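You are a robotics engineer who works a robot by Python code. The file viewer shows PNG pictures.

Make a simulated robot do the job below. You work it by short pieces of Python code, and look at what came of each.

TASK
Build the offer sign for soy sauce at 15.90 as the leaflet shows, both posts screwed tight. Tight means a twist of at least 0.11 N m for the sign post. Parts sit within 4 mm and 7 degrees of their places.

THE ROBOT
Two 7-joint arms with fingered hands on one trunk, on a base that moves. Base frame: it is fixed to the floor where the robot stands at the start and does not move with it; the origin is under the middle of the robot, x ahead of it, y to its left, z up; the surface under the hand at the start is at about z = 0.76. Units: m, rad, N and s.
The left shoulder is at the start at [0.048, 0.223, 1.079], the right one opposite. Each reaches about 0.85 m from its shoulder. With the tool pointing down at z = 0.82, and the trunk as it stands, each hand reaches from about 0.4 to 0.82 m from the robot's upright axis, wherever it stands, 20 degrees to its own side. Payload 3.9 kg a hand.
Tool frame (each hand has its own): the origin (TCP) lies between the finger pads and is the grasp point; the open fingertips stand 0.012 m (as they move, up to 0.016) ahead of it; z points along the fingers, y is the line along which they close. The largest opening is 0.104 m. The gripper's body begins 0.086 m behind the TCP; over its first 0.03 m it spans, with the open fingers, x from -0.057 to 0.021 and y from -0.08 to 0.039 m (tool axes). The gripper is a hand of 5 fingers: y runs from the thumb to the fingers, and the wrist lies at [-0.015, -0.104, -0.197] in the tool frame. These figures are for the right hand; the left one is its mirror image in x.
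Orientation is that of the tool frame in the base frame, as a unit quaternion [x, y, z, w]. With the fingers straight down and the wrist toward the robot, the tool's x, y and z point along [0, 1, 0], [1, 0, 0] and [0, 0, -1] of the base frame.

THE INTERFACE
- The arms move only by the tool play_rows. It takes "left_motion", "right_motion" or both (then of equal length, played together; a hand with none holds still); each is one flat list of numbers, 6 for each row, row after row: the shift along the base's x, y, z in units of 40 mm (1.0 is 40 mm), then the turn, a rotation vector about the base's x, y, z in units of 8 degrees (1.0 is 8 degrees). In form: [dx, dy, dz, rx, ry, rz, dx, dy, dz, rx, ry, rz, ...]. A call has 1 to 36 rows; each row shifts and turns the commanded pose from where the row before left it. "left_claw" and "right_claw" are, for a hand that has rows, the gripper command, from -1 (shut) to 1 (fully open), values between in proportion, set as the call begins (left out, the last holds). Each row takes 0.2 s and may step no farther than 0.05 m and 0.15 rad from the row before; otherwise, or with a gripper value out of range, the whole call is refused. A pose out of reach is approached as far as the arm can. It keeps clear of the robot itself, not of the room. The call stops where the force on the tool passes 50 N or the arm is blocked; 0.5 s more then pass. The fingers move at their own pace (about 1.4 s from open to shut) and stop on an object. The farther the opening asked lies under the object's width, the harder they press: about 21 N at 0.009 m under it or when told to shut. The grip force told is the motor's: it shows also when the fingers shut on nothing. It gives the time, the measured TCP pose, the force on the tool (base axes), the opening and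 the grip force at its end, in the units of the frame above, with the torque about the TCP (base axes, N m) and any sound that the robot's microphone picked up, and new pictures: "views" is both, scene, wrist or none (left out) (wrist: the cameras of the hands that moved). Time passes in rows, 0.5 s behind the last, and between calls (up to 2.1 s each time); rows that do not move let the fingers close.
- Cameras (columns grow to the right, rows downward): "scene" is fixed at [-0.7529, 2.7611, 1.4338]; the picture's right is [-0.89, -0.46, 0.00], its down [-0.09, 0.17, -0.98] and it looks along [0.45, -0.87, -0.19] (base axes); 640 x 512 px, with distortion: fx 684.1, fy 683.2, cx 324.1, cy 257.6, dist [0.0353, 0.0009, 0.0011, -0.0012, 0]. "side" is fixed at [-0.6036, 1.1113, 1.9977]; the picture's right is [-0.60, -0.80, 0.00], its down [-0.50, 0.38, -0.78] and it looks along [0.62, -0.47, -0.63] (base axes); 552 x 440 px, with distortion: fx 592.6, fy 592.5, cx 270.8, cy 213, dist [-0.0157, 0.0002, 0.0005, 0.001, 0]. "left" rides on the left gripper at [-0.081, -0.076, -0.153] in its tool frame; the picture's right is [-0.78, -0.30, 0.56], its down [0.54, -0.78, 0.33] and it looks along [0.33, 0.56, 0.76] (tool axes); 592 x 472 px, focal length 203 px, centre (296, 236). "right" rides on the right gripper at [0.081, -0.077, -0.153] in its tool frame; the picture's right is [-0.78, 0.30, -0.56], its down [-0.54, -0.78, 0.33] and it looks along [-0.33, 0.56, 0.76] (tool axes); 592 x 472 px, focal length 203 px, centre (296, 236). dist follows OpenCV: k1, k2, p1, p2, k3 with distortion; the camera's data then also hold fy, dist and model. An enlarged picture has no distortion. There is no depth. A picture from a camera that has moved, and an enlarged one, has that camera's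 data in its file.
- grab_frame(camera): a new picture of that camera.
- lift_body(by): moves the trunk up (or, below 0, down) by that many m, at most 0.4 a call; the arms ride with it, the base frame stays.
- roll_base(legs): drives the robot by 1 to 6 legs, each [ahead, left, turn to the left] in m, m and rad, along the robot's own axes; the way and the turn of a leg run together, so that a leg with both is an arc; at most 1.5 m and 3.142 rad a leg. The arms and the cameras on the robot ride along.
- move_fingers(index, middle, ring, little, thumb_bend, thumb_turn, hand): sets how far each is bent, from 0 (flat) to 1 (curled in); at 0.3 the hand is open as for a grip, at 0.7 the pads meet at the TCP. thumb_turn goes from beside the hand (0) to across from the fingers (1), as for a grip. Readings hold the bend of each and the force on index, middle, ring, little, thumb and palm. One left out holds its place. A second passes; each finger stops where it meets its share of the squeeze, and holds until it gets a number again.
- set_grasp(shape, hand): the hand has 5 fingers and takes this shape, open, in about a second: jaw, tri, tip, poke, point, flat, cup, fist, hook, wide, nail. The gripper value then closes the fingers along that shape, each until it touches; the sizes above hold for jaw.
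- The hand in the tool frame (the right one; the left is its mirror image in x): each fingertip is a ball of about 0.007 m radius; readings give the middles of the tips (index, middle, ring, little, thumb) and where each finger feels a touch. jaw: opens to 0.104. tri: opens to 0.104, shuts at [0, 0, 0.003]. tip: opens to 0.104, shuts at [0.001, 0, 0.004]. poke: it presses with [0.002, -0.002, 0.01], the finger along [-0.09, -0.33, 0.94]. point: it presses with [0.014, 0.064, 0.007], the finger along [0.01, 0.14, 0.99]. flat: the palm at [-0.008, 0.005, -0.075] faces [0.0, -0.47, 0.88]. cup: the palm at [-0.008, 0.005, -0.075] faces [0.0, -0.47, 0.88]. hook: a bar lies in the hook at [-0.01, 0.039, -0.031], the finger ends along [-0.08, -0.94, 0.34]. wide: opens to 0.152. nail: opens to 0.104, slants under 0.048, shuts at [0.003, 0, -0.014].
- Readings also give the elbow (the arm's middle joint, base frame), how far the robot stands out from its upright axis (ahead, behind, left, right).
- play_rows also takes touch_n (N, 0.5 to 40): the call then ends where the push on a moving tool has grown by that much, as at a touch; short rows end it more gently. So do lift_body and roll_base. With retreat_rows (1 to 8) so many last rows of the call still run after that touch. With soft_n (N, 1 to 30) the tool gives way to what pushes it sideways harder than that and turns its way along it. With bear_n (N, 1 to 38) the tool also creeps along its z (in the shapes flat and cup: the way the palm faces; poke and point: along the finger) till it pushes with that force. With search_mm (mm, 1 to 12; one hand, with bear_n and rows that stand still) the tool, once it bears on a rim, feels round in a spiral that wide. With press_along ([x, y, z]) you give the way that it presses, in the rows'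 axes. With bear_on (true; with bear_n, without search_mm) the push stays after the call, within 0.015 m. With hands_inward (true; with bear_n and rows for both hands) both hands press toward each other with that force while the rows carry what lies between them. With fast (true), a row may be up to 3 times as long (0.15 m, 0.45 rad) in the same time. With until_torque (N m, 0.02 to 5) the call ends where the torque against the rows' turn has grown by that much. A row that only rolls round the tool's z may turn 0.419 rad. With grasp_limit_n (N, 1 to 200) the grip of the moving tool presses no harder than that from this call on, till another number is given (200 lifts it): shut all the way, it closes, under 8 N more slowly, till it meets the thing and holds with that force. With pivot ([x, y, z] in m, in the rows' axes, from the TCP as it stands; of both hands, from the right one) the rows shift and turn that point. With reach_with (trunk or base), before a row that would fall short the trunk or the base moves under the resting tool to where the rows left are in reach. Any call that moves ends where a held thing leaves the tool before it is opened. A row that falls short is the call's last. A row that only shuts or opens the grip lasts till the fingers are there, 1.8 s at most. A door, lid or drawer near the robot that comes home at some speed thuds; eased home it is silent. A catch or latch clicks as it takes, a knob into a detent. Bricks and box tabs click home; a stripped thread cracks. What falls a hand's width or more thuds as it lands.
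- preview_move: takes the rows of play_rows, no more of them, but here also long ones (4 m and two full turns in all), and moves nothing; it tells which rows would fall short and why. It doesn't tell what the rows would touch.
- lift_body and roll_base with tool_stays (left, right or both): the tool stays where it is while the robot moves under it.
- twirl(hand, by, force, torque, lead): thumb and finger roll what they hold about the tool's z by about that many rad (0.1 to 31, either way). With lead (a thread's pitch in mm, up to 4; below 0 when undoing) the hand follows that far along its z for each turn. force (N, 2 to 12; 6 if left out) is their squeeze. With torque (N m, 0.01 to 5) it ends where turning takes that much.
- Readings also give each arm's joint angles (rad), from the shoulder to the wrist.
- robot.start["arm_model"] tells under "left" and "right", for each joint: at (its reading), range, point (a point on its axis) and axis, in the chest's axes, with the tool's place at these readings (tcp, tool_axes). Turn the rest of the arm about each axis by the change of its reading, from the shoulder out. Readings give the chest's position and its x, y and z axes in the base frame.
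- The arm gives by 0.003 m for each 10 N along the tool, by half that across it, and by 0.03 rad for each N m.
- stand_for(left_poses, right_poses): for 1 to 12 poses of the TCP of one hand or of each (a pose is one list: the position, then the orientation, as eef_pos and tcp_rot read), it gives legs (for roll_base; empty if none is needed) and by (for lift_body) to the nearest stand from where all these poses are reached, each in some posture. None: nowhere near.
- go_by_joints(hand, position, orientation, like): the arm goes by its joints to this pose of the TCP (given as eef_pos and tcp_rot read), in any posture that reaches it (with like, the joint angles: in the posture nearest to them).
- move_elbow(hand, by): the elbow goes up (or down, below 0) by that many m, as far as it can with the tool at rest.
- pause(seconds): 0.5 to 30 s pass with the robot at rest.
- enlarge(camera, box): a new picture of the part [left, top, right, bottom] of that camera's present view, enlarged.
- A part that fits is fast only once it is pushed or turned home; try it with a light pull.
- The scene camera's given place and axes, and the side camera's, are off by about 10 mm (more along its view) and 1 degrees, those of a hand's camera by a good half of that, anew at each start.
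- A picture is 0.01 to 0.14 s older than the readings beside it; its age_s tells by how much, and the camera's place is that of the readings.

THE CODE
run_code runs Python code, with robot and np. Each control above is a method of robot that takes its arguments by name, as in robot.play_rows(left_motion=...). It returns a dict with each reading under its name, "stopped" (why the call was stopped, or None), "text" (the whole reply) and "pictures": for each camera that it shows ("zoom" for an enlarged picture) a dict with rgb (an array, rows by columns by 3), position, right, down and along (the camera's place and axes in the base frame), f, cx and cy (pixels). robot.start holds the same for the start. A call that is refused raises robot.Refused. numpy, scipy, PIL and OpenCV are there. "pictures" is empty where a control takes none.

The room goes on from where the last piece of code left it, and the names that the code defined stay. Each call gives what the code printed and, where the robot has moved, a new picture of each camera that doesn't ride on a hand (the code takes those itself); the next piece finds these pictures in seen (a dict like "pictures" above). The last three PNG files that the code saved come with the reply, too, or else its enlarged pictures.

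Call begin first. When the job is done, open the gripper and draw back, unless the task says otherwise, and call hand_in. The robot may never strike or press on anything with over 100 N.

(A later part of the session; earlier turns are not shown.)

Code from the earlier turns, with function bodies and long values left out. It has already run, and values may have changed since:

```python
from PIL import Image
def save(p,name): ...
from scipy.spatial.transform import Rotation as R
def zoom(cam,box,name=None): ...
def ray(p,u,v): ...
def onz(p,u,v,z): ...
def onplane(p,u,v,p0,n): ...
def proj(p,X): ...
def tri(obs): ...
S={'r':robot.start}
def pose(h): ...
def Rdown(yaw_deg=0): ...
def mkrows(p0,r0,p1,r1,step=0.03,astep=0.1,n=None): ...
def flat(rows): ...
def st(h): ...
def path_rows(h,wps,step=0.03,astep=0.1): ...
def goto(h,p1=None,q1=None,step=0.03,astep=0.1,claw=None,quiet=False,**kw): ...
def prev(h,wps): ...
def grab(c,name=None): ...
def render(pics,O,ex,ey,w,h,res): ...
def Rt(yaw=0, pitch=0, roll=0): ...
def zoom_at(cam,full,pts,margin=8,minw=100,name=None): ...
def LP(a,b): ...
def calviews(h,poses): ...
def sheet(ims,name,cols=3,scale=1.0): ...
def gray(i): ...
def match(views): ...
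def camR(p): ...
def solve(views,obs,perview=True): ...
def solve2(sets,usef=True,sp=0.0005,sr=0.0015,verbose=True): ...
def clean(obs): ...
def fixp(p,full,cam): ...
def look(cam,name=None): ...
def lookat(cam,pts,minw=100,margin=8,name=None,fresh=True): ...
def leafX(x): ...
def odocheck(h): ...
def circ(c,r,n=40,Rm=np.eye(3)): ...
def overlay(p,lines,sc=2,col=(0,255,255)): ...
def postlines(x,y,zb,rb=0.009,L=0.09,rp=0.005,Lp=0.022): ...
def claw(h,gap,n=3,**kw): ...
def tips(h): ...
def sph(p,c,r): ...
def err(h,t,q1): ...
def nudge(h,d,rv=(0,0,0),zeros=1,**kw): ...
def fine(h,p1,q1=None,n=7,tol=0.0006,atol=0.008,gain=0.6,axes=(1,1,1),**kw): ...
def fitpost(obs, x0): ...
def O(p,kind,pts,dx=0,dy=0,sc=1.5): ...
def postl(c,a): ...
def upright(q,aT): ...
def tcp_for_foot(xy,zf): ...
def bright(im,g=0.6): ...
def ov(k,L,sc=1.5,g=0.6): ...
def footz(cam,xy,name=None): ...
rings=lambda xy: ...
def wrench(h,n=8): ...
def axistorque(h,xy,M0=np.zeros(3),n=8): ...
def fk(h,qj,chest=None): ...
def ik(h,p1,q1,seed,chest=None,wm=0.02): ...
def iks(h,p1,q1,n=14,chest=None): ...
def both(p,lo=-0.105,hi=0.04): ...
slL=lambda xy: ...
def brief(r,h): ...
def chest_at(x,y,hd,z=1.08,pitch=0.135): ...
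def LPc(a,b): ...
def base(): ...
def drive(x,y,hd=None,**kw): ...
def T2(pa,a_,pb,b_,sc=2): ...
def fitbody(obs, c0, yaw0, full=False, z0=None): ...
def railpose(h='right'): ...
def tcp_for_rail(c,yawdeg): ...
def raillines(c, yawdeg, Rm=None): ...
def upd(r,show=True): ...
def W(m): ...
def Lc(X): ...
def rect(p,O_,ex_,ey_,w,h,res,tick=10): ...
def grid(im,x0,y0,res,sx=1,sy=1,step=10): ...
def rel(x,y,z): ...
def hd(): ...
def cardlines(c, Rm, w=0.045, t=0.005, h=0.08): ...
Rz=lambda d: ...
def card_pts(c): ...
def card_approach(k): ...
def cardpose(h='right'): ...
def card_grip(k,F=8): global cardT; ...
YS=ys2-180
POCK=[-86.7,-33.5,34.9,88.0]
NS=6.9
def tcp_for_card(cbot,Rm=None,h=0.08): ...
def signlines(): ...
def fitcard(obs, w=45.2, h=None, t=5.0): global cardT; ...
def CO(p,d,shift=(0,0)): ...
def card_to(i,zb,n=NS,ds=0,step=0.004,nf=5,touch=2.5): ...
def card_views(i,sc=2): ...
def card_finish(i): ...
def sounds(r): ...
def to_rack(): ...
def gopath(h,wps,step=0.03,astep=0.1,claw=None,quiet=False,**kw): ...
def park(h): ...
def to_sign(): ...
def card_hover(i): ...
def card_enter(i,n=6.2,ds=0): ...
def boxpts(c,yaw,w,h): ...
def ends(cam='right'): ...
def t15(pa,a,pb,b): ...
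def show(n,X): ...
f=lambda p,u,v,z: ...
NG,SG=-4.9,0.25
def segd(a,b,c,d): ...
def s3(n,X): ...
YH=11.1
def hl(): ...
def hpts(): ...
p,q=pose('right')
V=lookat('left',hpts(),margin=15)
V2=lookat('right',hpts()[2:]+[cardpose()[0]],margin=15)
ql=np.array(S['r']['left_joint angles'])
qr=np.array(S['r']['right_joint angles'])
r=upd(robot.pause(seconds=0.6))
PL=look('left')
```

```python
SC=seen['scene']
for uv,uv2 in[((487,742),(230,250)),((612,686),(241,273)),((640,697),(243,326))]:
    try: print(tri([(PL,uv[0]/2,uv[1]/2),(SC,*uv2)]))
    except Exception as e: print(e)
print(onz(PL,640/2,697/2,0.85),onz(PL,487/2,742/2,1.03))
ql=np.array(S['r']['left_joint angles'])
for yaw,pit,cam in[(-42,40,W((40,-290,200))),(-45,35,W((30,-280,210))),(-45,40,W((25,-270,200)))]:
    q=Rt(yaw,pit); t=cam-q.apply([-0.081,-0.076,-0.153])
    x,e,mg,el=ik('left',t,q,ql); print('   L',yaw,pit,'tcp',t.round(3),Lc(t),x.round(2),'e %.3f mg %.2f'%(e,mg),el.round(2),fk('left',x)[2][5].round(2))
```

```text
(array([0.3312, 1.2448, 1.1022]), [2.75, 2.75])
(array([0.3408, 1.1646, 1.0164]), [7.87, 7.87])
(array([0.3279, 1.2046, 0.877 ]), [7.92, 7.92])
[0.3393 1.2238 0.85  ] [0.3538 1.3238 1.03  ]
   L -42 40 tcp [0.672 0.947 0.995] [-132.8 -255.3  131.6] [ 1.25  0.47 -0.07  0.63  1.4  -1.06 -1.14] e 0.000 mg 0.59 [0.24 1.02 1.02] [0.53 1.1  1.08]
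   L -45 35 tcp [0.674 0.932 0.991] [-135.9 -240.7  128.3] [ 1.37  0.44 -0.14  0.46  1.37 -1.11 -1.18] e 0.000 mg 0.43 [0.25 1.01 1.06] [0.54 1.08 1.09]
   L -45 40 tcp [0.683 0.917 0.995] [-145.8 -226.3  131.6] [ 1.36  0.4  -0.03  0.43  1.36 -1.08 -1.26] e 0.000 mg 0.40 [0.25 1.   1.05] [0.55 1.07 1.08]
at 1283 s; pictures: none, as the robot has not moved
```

```python
goto('left',[0.60,0.925,1.17],Rt(-38,28),step=0.02); print(S['r']['left_elbow'])
goto('left',[0.66,0.925,1.02],Rt(-45,35),step=0.01,touch_n=4); print(S['r']['left_elbow'],fk('left',np.array(S['r']['left_joint angles']))[2][5])
HH=0.135
def head_to(zb,n=NG,ds=0,step=0.004,nf=3,touch=2.5,Rm=None):
    t,q=tcp_for_card(W((n,SG+ds,zb)),Rm=Rm,h=HH)
    r=goto('right',t,q,step=step,astep=0.02,touch_n=touch,quiet=True)
    if not r['stopped'] and nf: fine('right',t,q,n=nf,touch_n=touch)
    return r
t,q=tcp_for_card(W((-10,SG,190)),h=HH)
gopath('right',[([0.40,0.64,1.22],q),(t,q)],step=0.01,astep=0.03)
head_to(118,n=-10,step=0.006,nf=0)
def hcorn():
    c,M=cardpose(); return [Lc(c+M@[0,b*0.11,-HH]) for b in(1,-1)]
def head_views():
    r=upd(robot.pause(seconds=0.8)); st('right'); print('bottom L,R',*hcorn(),'F',r['right_mean force'])
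    c,M=cardpose(); Ls=hl()+signlines()
    P_=lambda b,k: c+M@[0,b*0.11,-k*HH]
    a=lookat('right',[P_(1,0),P_(1,1),P_(-1,1),W((10,-117,60)),W((10,117,60))],margin=6)
    b=lookat('left',[P_(1,0),P_(1,1),P_(-1,1),P_(-1,0),W((10,-117,30))],margin=6)
    Image.fromarray(ov(a,Ls,2,0.7)).save('a.png'); Image.fromarray(ov(b,Ls,2,0.7)).save('b.png'); print(Lc(b['position'])); return a,b
z,z2=head_views()
```

```text
left pos [0.6004 0.9256 1.1683] z [ 0.37  -0.291 -0.882] y [ 0.694 -0.545  0.471] F [0.1, -0.4, -0.4] M [-0.01, -0.03, 0.03] gap 0.0225 gf 0.1 ff [0.1, 0.0, 0.0, 0.1, 0.0, 0.0]
[0.2154, 1.1008, 1.1297]
left pos [0.6576 0.9252 1.0204] z [ 0.4   -0.406 -0.821] y [ 0.583 -0.578  0.57 ] F [0.4, -0.6, 0.2] M [-0.01, 0.0, -0.01] gap 0.0225 gf 0.1 ff [0.1, 0.0, 0.0, 0.0, 0.1, 0.0]
[0.2303, 1.0627, 1.0574] [0.5272 1.0748 1.1246]
right pos [0.5338 0.6973 1.1769] z [-0.001  0.001 -1.   ] y [ 0.998 -0.055 -0.001] F [0.0, 0.3, -0.5] M [0.02, 0.04, 0.01] gap 0.0 gf 11.8 ff [6.2, 5.0, 0.0, 0.1, 11.1, 0.0]
right pos [0.5349 0.7004 1.1054] z [ 0.001  0.001 -1.   ] y [ 0.998 -0.055  0.001] F [0.0, 0.4, -0.6] M [0.02, 0.02, 0.0] gap 0.0 gf 12.7 ff [6.2, 4.7, 0.0, 0.0, 11.0, 0.0]
bottom L,R [  -9.4 -111.   118.8] [-10.  109.  118.4] F [-0.19, -0.14, -0.58]
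[  49.7 -273.1  230.9]
at 1307 s; pictures: scene, side, a.png, b.png
```

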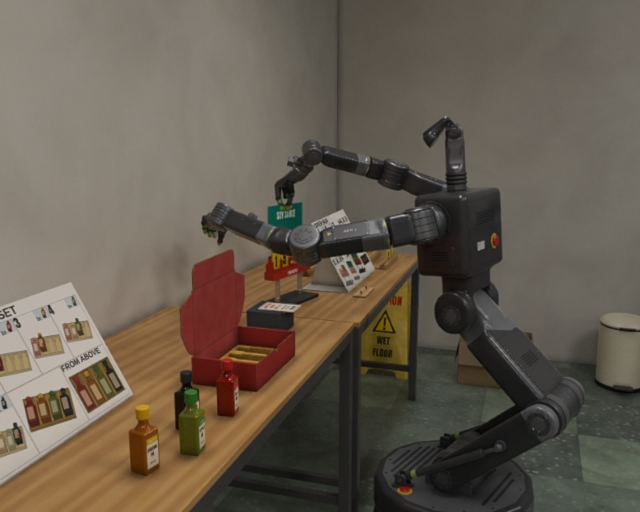

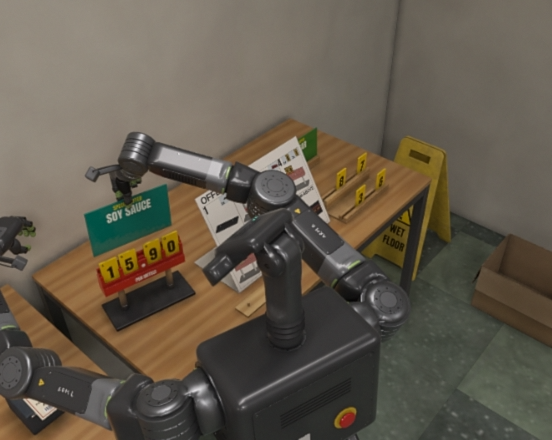

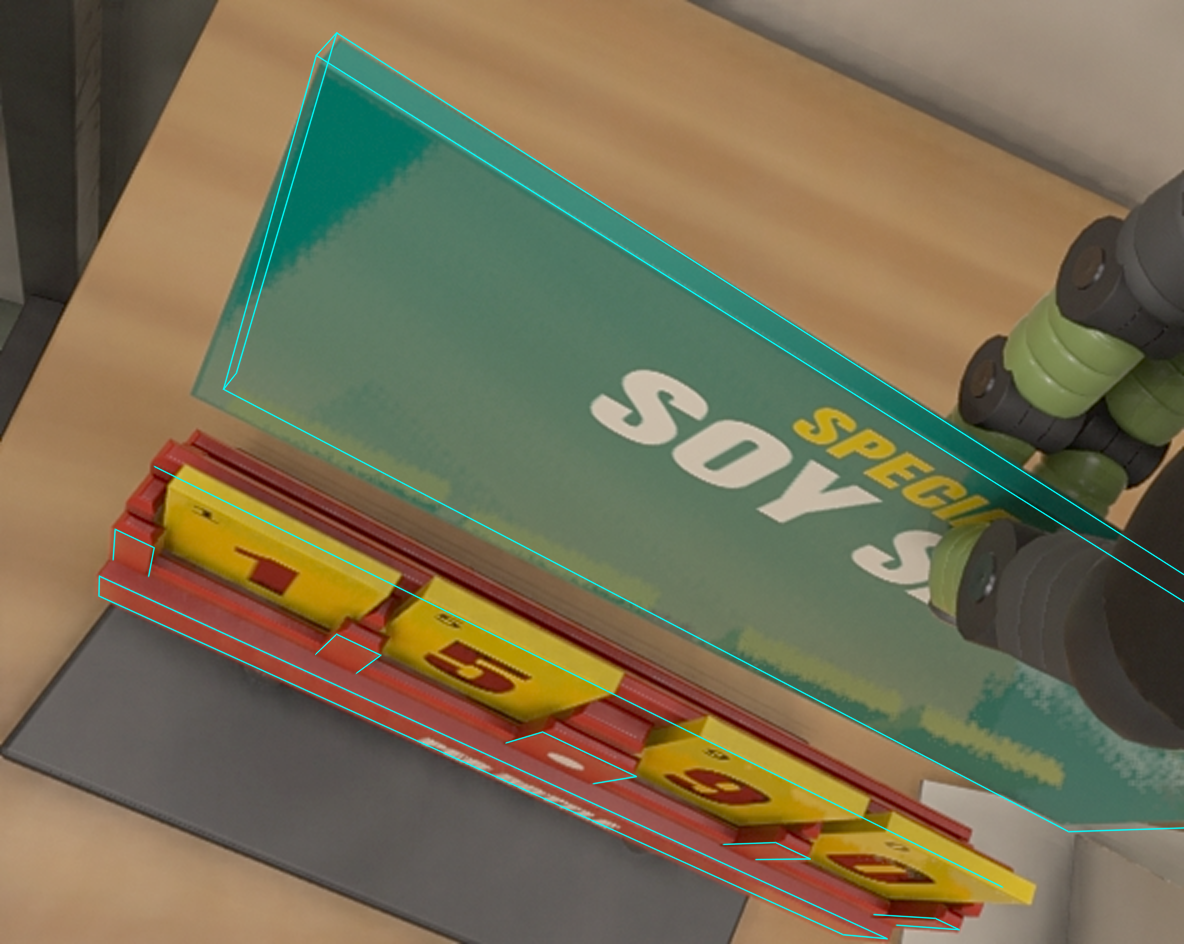

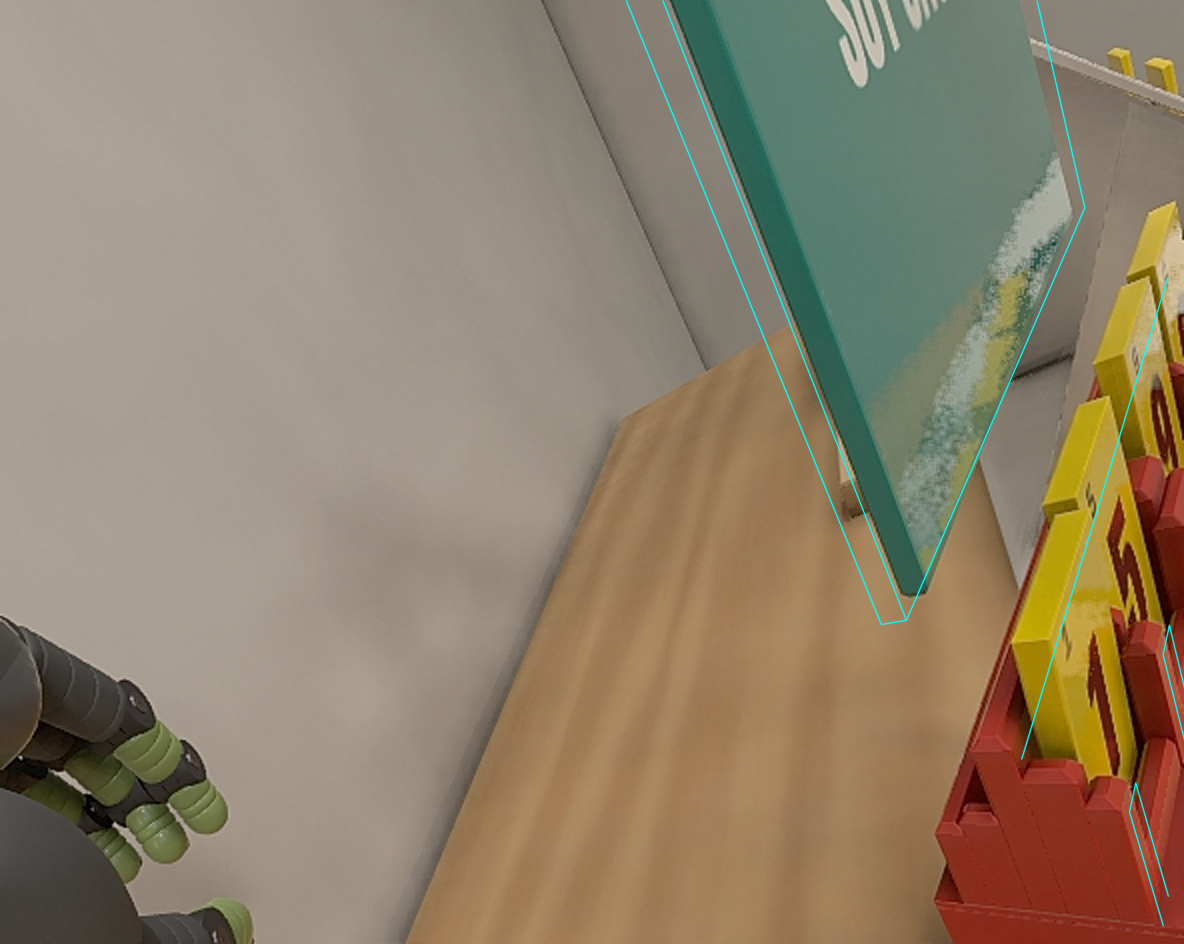

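```python
fitcard(CO(z,dict(bTL=(341,36),fTL=(322,62),fBL=(191,394),fBR=(1058,825)))+CO(z2,dict(fBL=(928,591),bBL=(903,594),fBR=(1073,211)),(-10,-3)),w=220,h=HH,t=4)
print(*hcorn())
head_to(112,n=-9,step=0.004,nf=2)
def head_views():
    r=upd(robot.pause(seconds=0.8)); st('right'); print('bottom L,R',*hcorn(),'F',r['right_mean force'])
    c,M=cardpose(); Ls=hl()+signlines()+groove
    P_=lambda b,k: c+M@[0,b*0.11,-k*HH]
    a=lookat('right',[P_(1,0),P_(1,1),P_(-1,1),W((10,-117,60)),W((10,117,60))],margin=6)
    b=lookat('left',[P_(1,0.7),P_(1,1),P_(-1,1),W((15,-117,30)),W((-15,-117,30))],margin=6)
    Image.fromarray(ov(a,Ls,2,0.7)).save('a.png'); Image.fromarray(ov(b,Ls,2,0.7)).save('b.png'); return a,b
groove=[[W((-13.2,-116.5,30)),W((-13.2,-116.5,56.5)),W((-13.2,117.1,56.5))],[W((-8.2,-116.4,30)),W((-8.2,-116.4,61.2)),W((-2,-116.4,61.2))],[W((-1.7,-116.4,30)),W((-1.7,-116.4,84.4)),W((-1.7,117.3,84.4))]]
z,z2=head_views()
```

```text
res [0.1 0.2 1.  0.2 0.3 0.5 0.2] h 0.04275181621925052 shift mm [-0.8 -2.   3. ] rot deg [2.16 0.92 1.85] in tool [-0.0026 -0.0015 -0.0143]
[  -2.7 -113.8  126. ] [-10.2 105.9 117.5]
fine 1 (array([-0.6,  0.2,  0.2]), array([ 0.8,  2.8, -3.6]))
right pos [0.5348 0.7009 1.0958] z [ 0.012 -0.037 -0.999] y [ 0.996 -0.093  0.016] F [-0.1, -0.7, -0.8] M [0.01, 0.01, -0.02] gap 0.0 gf 12.3 ff [6.4, 5.0, 0.1, 0.0, 11.3, 0.1]
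bottom L,R [  -8.4 -110.   112.1] [ -7.6 110.  112. ] F [-0.11, -0.03, -0.39]
at 1310 s; pictures: scene, side, a.png, b.png
```

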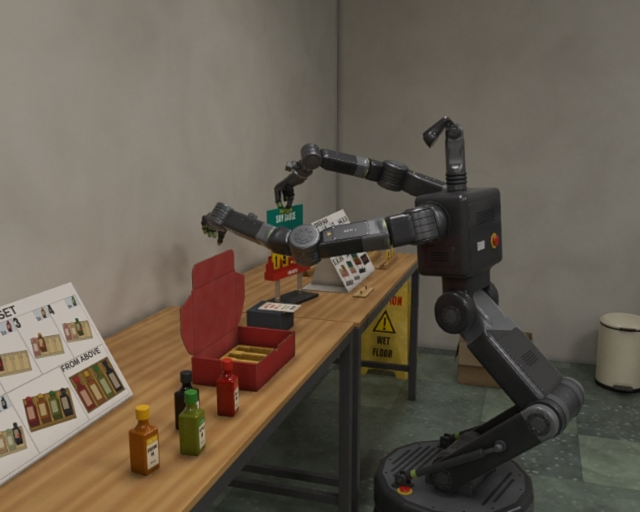

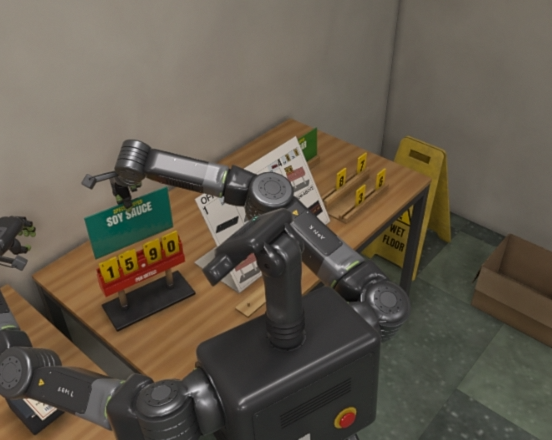

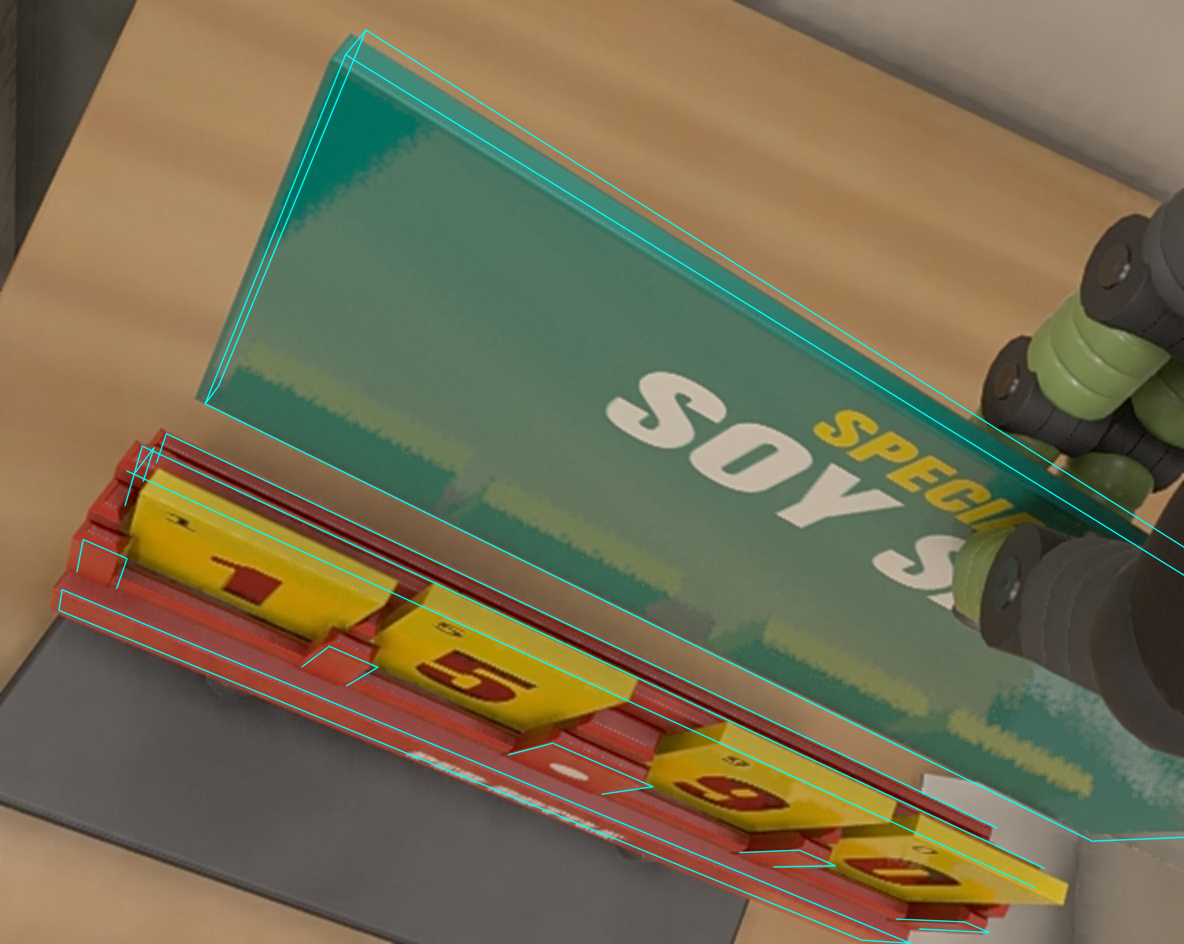

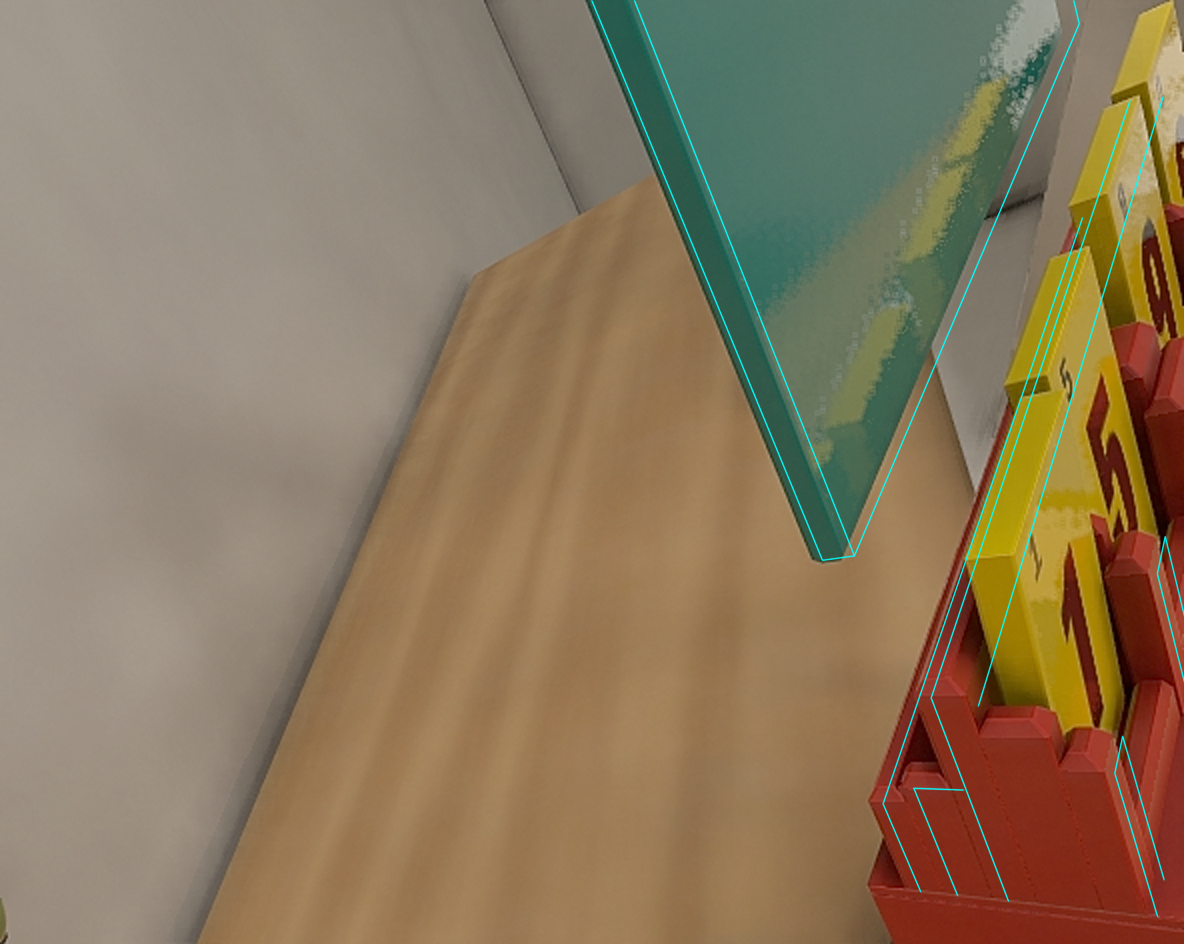

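```python
r=head_to(90,n=-7.5,step=0.004,nf=0)
if not r['stopped']: r=head_to(70,n=-6.5,ds=0.5,step=0.003,nf=2)
z,z2=head_views()
```

```text
fine 1 (array([-0.6, -0.4,  0.4]), array([ 1.8, -4.2,  3.7]))
right pos [0.5322 0.7002 1.0539] z [ 0.02  -0.033 -0.999] y [ 0.996 -0.083  0.023] F [-0.7, 0.1, -1.1] M [0.01, -0.02, -0.02] gap 0.0 gf 12.0 ff [6.4, 5.1, 0.0, 0.0, 11.4, 0.1]
bottom L,R [  -5.6 -109.6   70.7] [ -7.  110.4  69.6] F [0.26, -0.07, -0.31]
at 1316 s; pictures: scene, side, a.png, b.png
```

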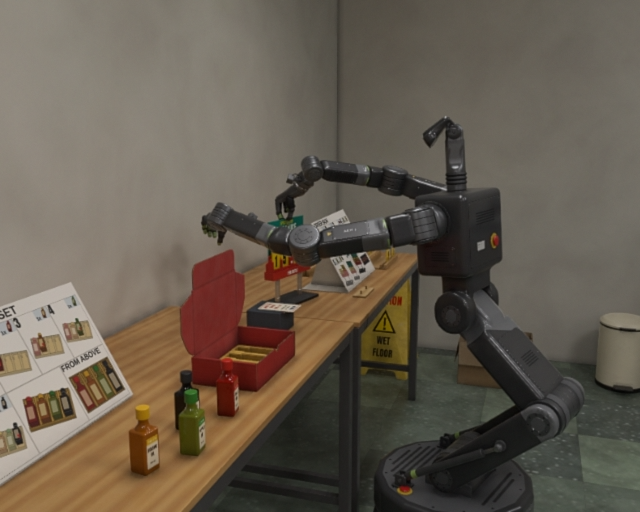

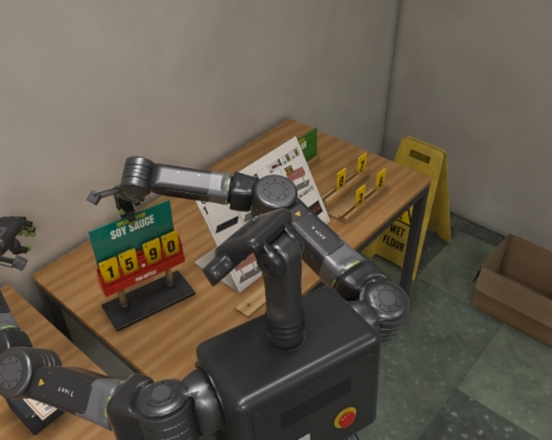

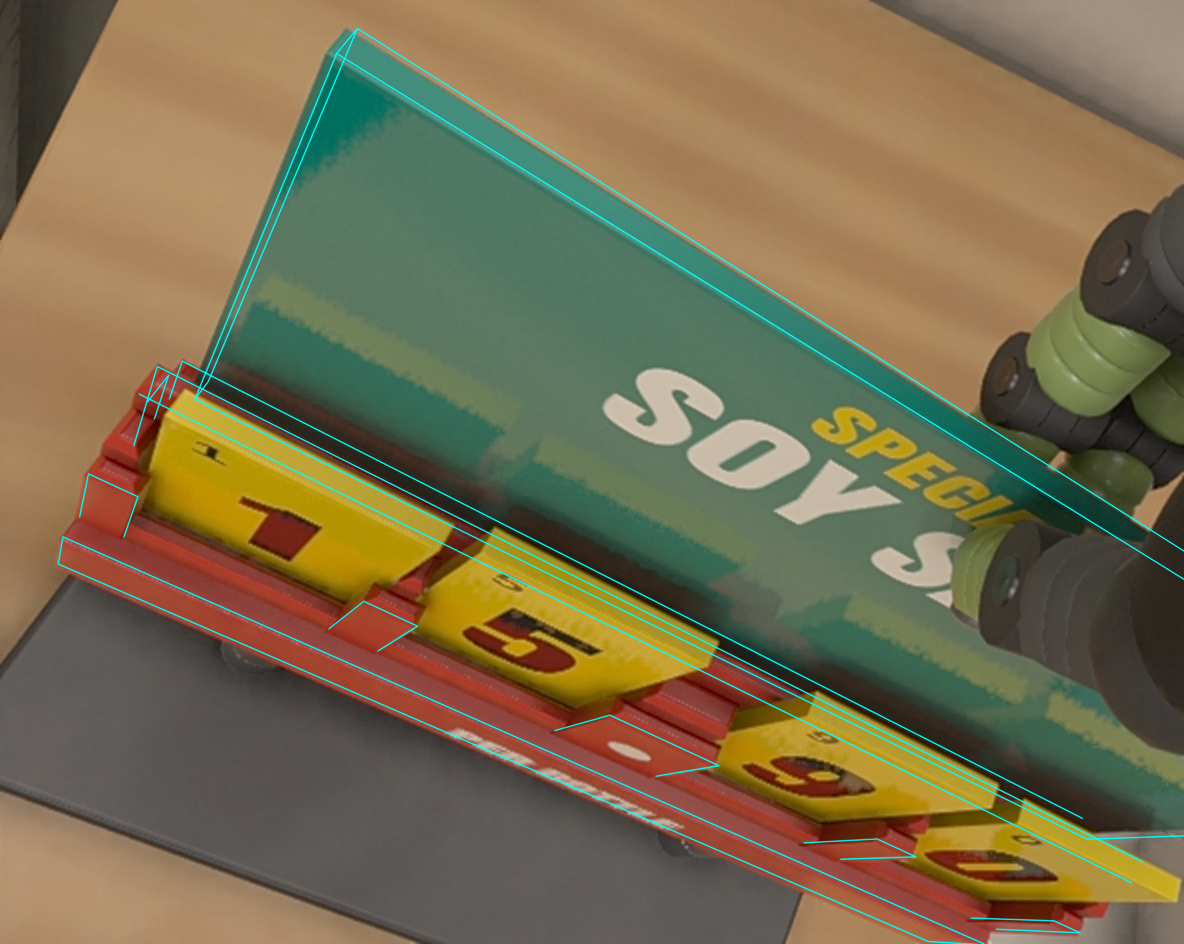

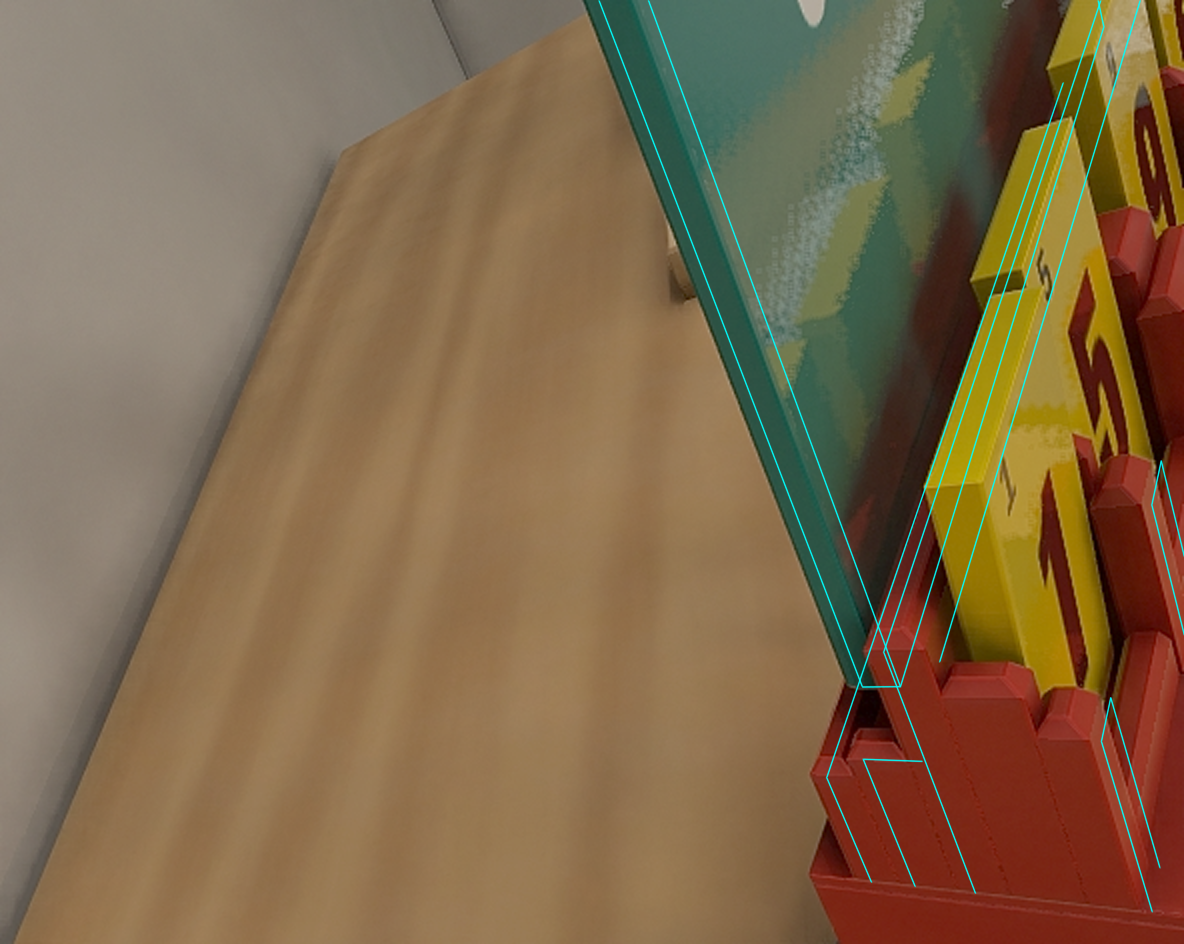

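```python
Rm=Rz(YS-0.2)
r=head_to(67,n=-4.3,ds=0.2,step=0.002,nf=2,Rm=Rm); print(*hcorn())
p,q=pose('right')
r=goto('right',p+[0,0,-0.018],None,step=0.002,touch_n=2.5)
z,z2=head_views()
```

```text
fine 1 (array([0.6, 0.2, 0.2]), array([-4.9,  3.1, -0.1]))
[  -4.9 -109.2   66.6] [ -4.1 110.8  67.7]
right pos [0.5315 0.7012 1.033 ] z [ 0.012 -0.043 -0.999] y [ 0.996 -0.093  0.016] F [0.7, 0.0, -0.3] M [-0.03, -0.03, 0.01] gap 0.0 gf 12.2 ff [5.7, 6.2, 0.1, 0.0, 12.0, 0.1]
right pos [0.5314 0.7013 1.0328] z [ 0.012 -0.043 -0.999] y [ 0.996 -0.093  0.016] F [0.3, 0.5, -1.2] M [-0.02, 0.0, 0.02] gap 0.0 gf 12.4 ff [5.7, 6.1, 0.0, 0.1, 11.9, 0.1]
bottom L,R [  -5.  -109.5   48.5] [ -4.2 110.5  49.6] F [-0.12, 0.03, -0.62]
at 1322 s; pictures: scene, side, a.png, b.png
```

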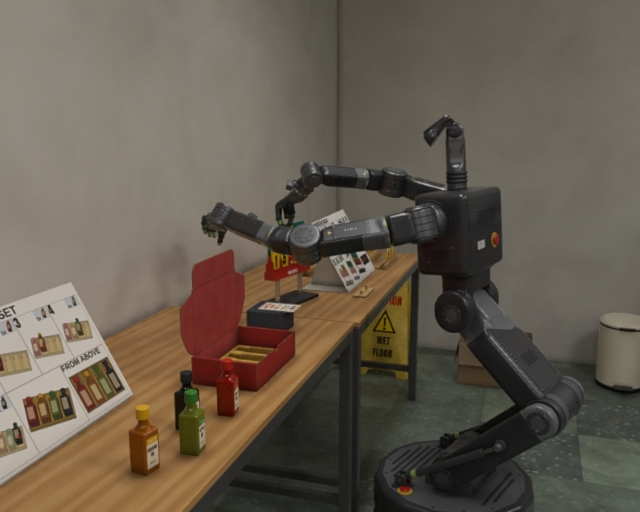

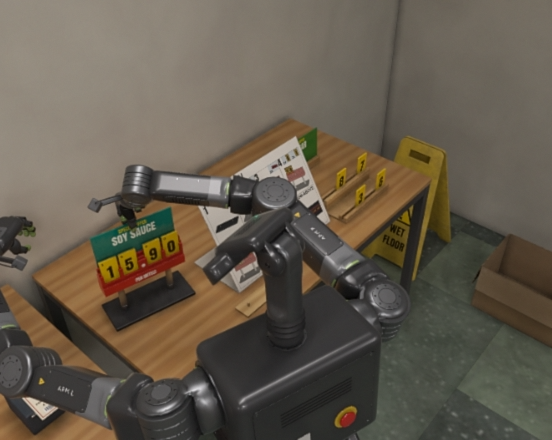

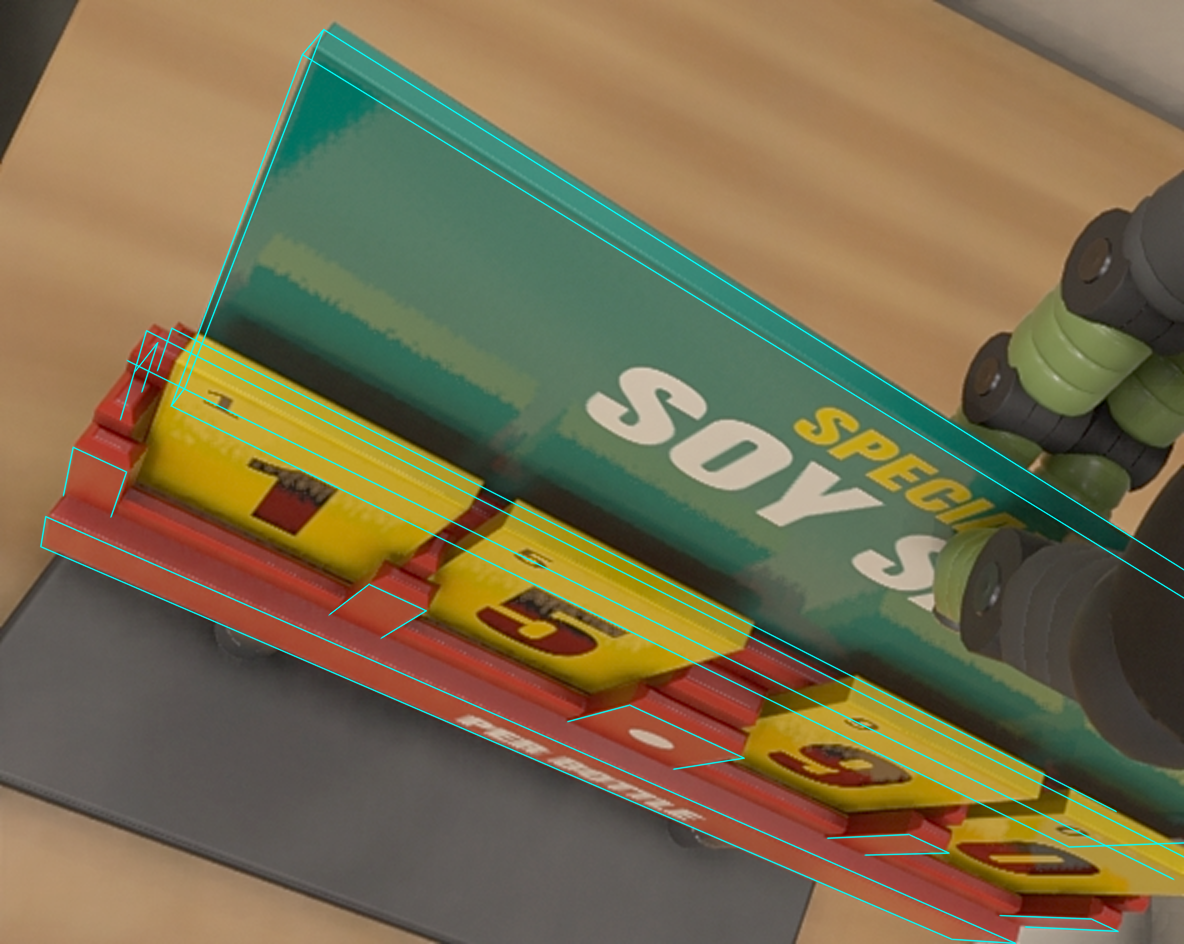

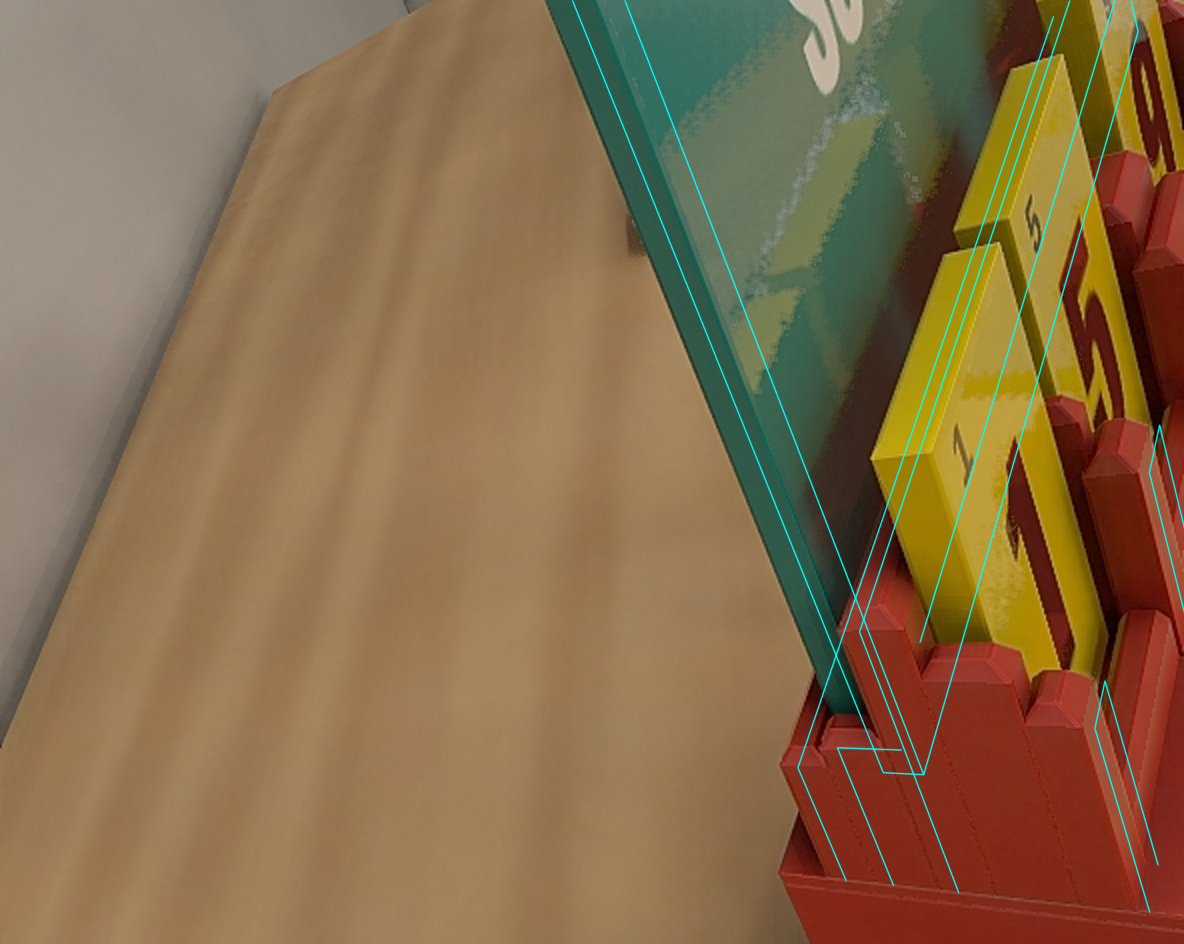

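```python
p,q=pose('right')
r=goto('right',p+[0,0,-0.022],None,step=0.002,touch_n=3)
z,z2=head_views(); print(S['r']['right_moment'])
```

```text
STOPPED: stopped in row 12 (right hand): the force on the tool changed by as much as was asked; the commanded pose now lies on the row's line, as far along as the tool got
right pos [0.5304 0.6997 1.0138] z [ 0.012 -0.043 -0.999] y [ 0.996 -0.093  0.016] F [0.0, -0.3, 1.7] M [0.0, 0.0, 0.02] gap 0.0 gf 11.5 ff [5.4, 6.7, 0.1, 0.0, 11.8, 0.1]
right pos [0.5304 0.6997 1.0138] z [ 0.012 -0.043 -0.999] y [ 0.996 -0.093  0.016] F [0.6, -0.6, 1.5] M [-0.02, -0.01, 0.02] gap 0.0 gf 11.9 ff [5.3, 6.7, 0.0, 0.0, 11.9, 0.1]
bottom L,R [  -4.1 -107.8   29.5] [ -3.3 112.1  30.6] F [0.24, -0.11, 1.34]
[-0.02, -0.01, 0.02]
at 1325 s; pictures: scene, side, a.png, b.png
```

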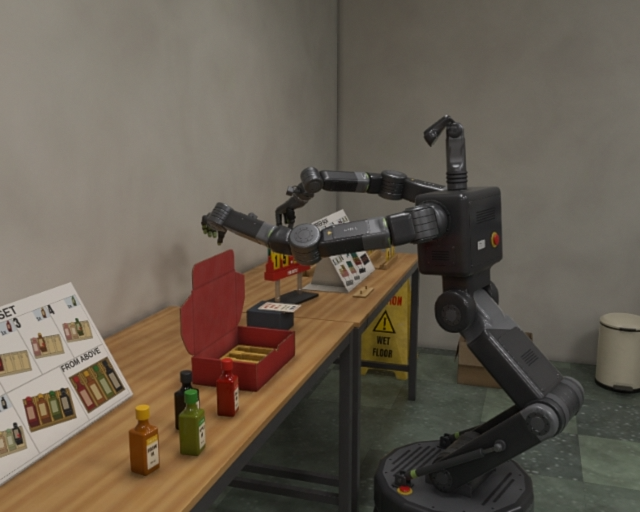

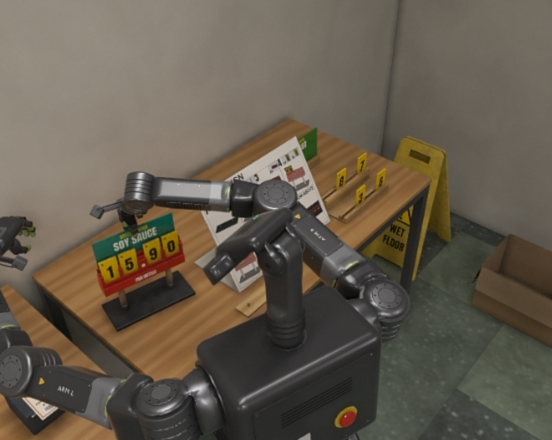

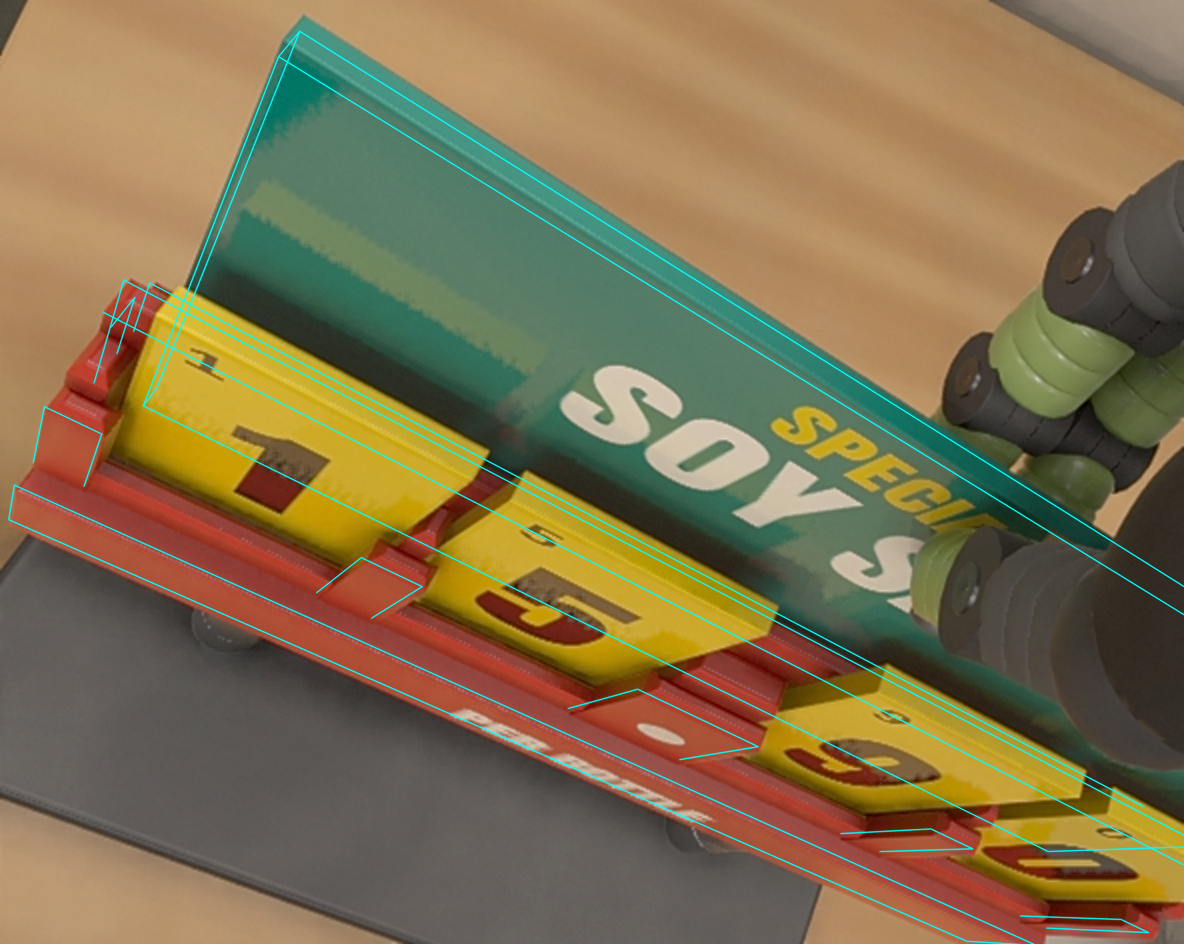

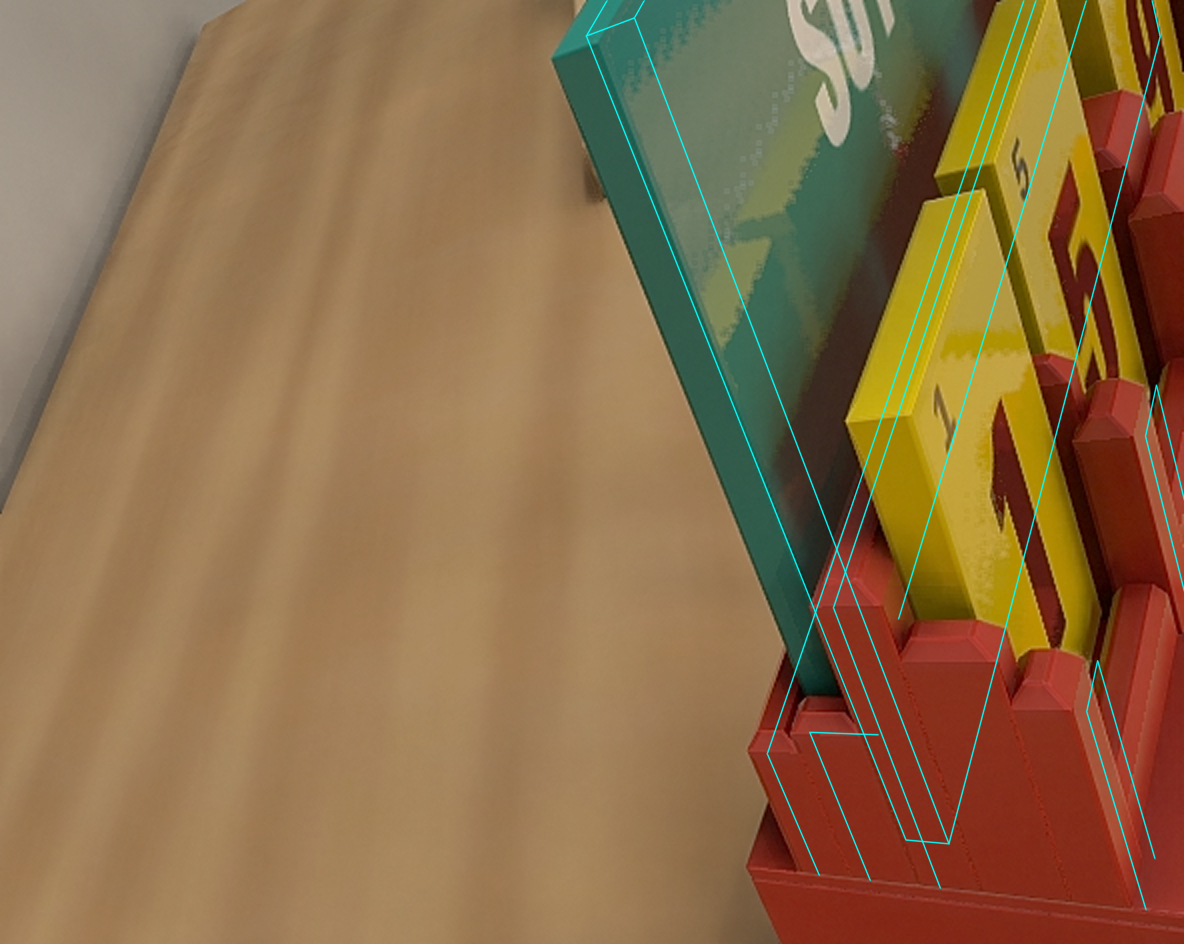

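```python
claw('right',0.03,n=5)
p,q=pose('right'); goto('right',p+[0,0,0.045],None,step=0.006,touch_n=3)
gopath('right',[([0.50,0.69,1.09],Rt(-3)),([0.42,0.62,1.08],Rt(-3,20))],step=0.015,touch_n=4)
upd(robot.pause(seconds=1.0))
hT=W((NG,SG,165)); Ls=cardlines(hT,Rz(YS),w=0.22,t=0.004,h=0.135)+signlines()
for i in range(4): Ls+=cardlines(W((NS,POCK[i],107)),Rz(YS),h=0.077)
allp=[W((n,s,z_)) for n in(-30,50) for s in(-125,125) for z_ in(-103,170)]
F1=lookat('right',allp,margin=6); F2=lookat('left',allp,margin=6)
Image.fromarray(ov(F1,Ls,2,0.75)).save('a.png'); Image.fromarray(ov(F2,Ls,2,0.75)).save('b.png')
```

```text
right pos [0.5305 0.6998 1.0135] z [ 0.012 -0.043 -0.999] y [ 0.996 -0.093  0.016] F [1.1, 0.1, -1.1] M [-0.01, -0.04, 0.05] gap 0.0294 gf 0.0 ff [0.1, 0.1, 0.0, 0.0, 0.1, 0.1]
right pos [0.5314 0.7014 1.0596] z [ 0.012 -0.043 -0.999] y [ 0.996 -0.093  0.016] F [1.1, -0.6, 0.0] M [-0.02, 0.03, 0.02] gap 0.0294 gf 0.2 ff [0.1, 0.0, 0.0, 0.0, 0.1, 0.0]
right pos [0.4201 0.6181 1.0781] z [ 0.345 -0.018 -0.938] y [ 0.937 -0.053  0.346] F [0.4, 0.3, 0.2] M [-0.01, 0.02, 0.0] gap 0.0294 gf 0.0 ff [0.1, 0.0, 0.0, 0.1, 0.0, 0.0]
at 1338 s; pictures: scene, side, a.png, b.png
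```

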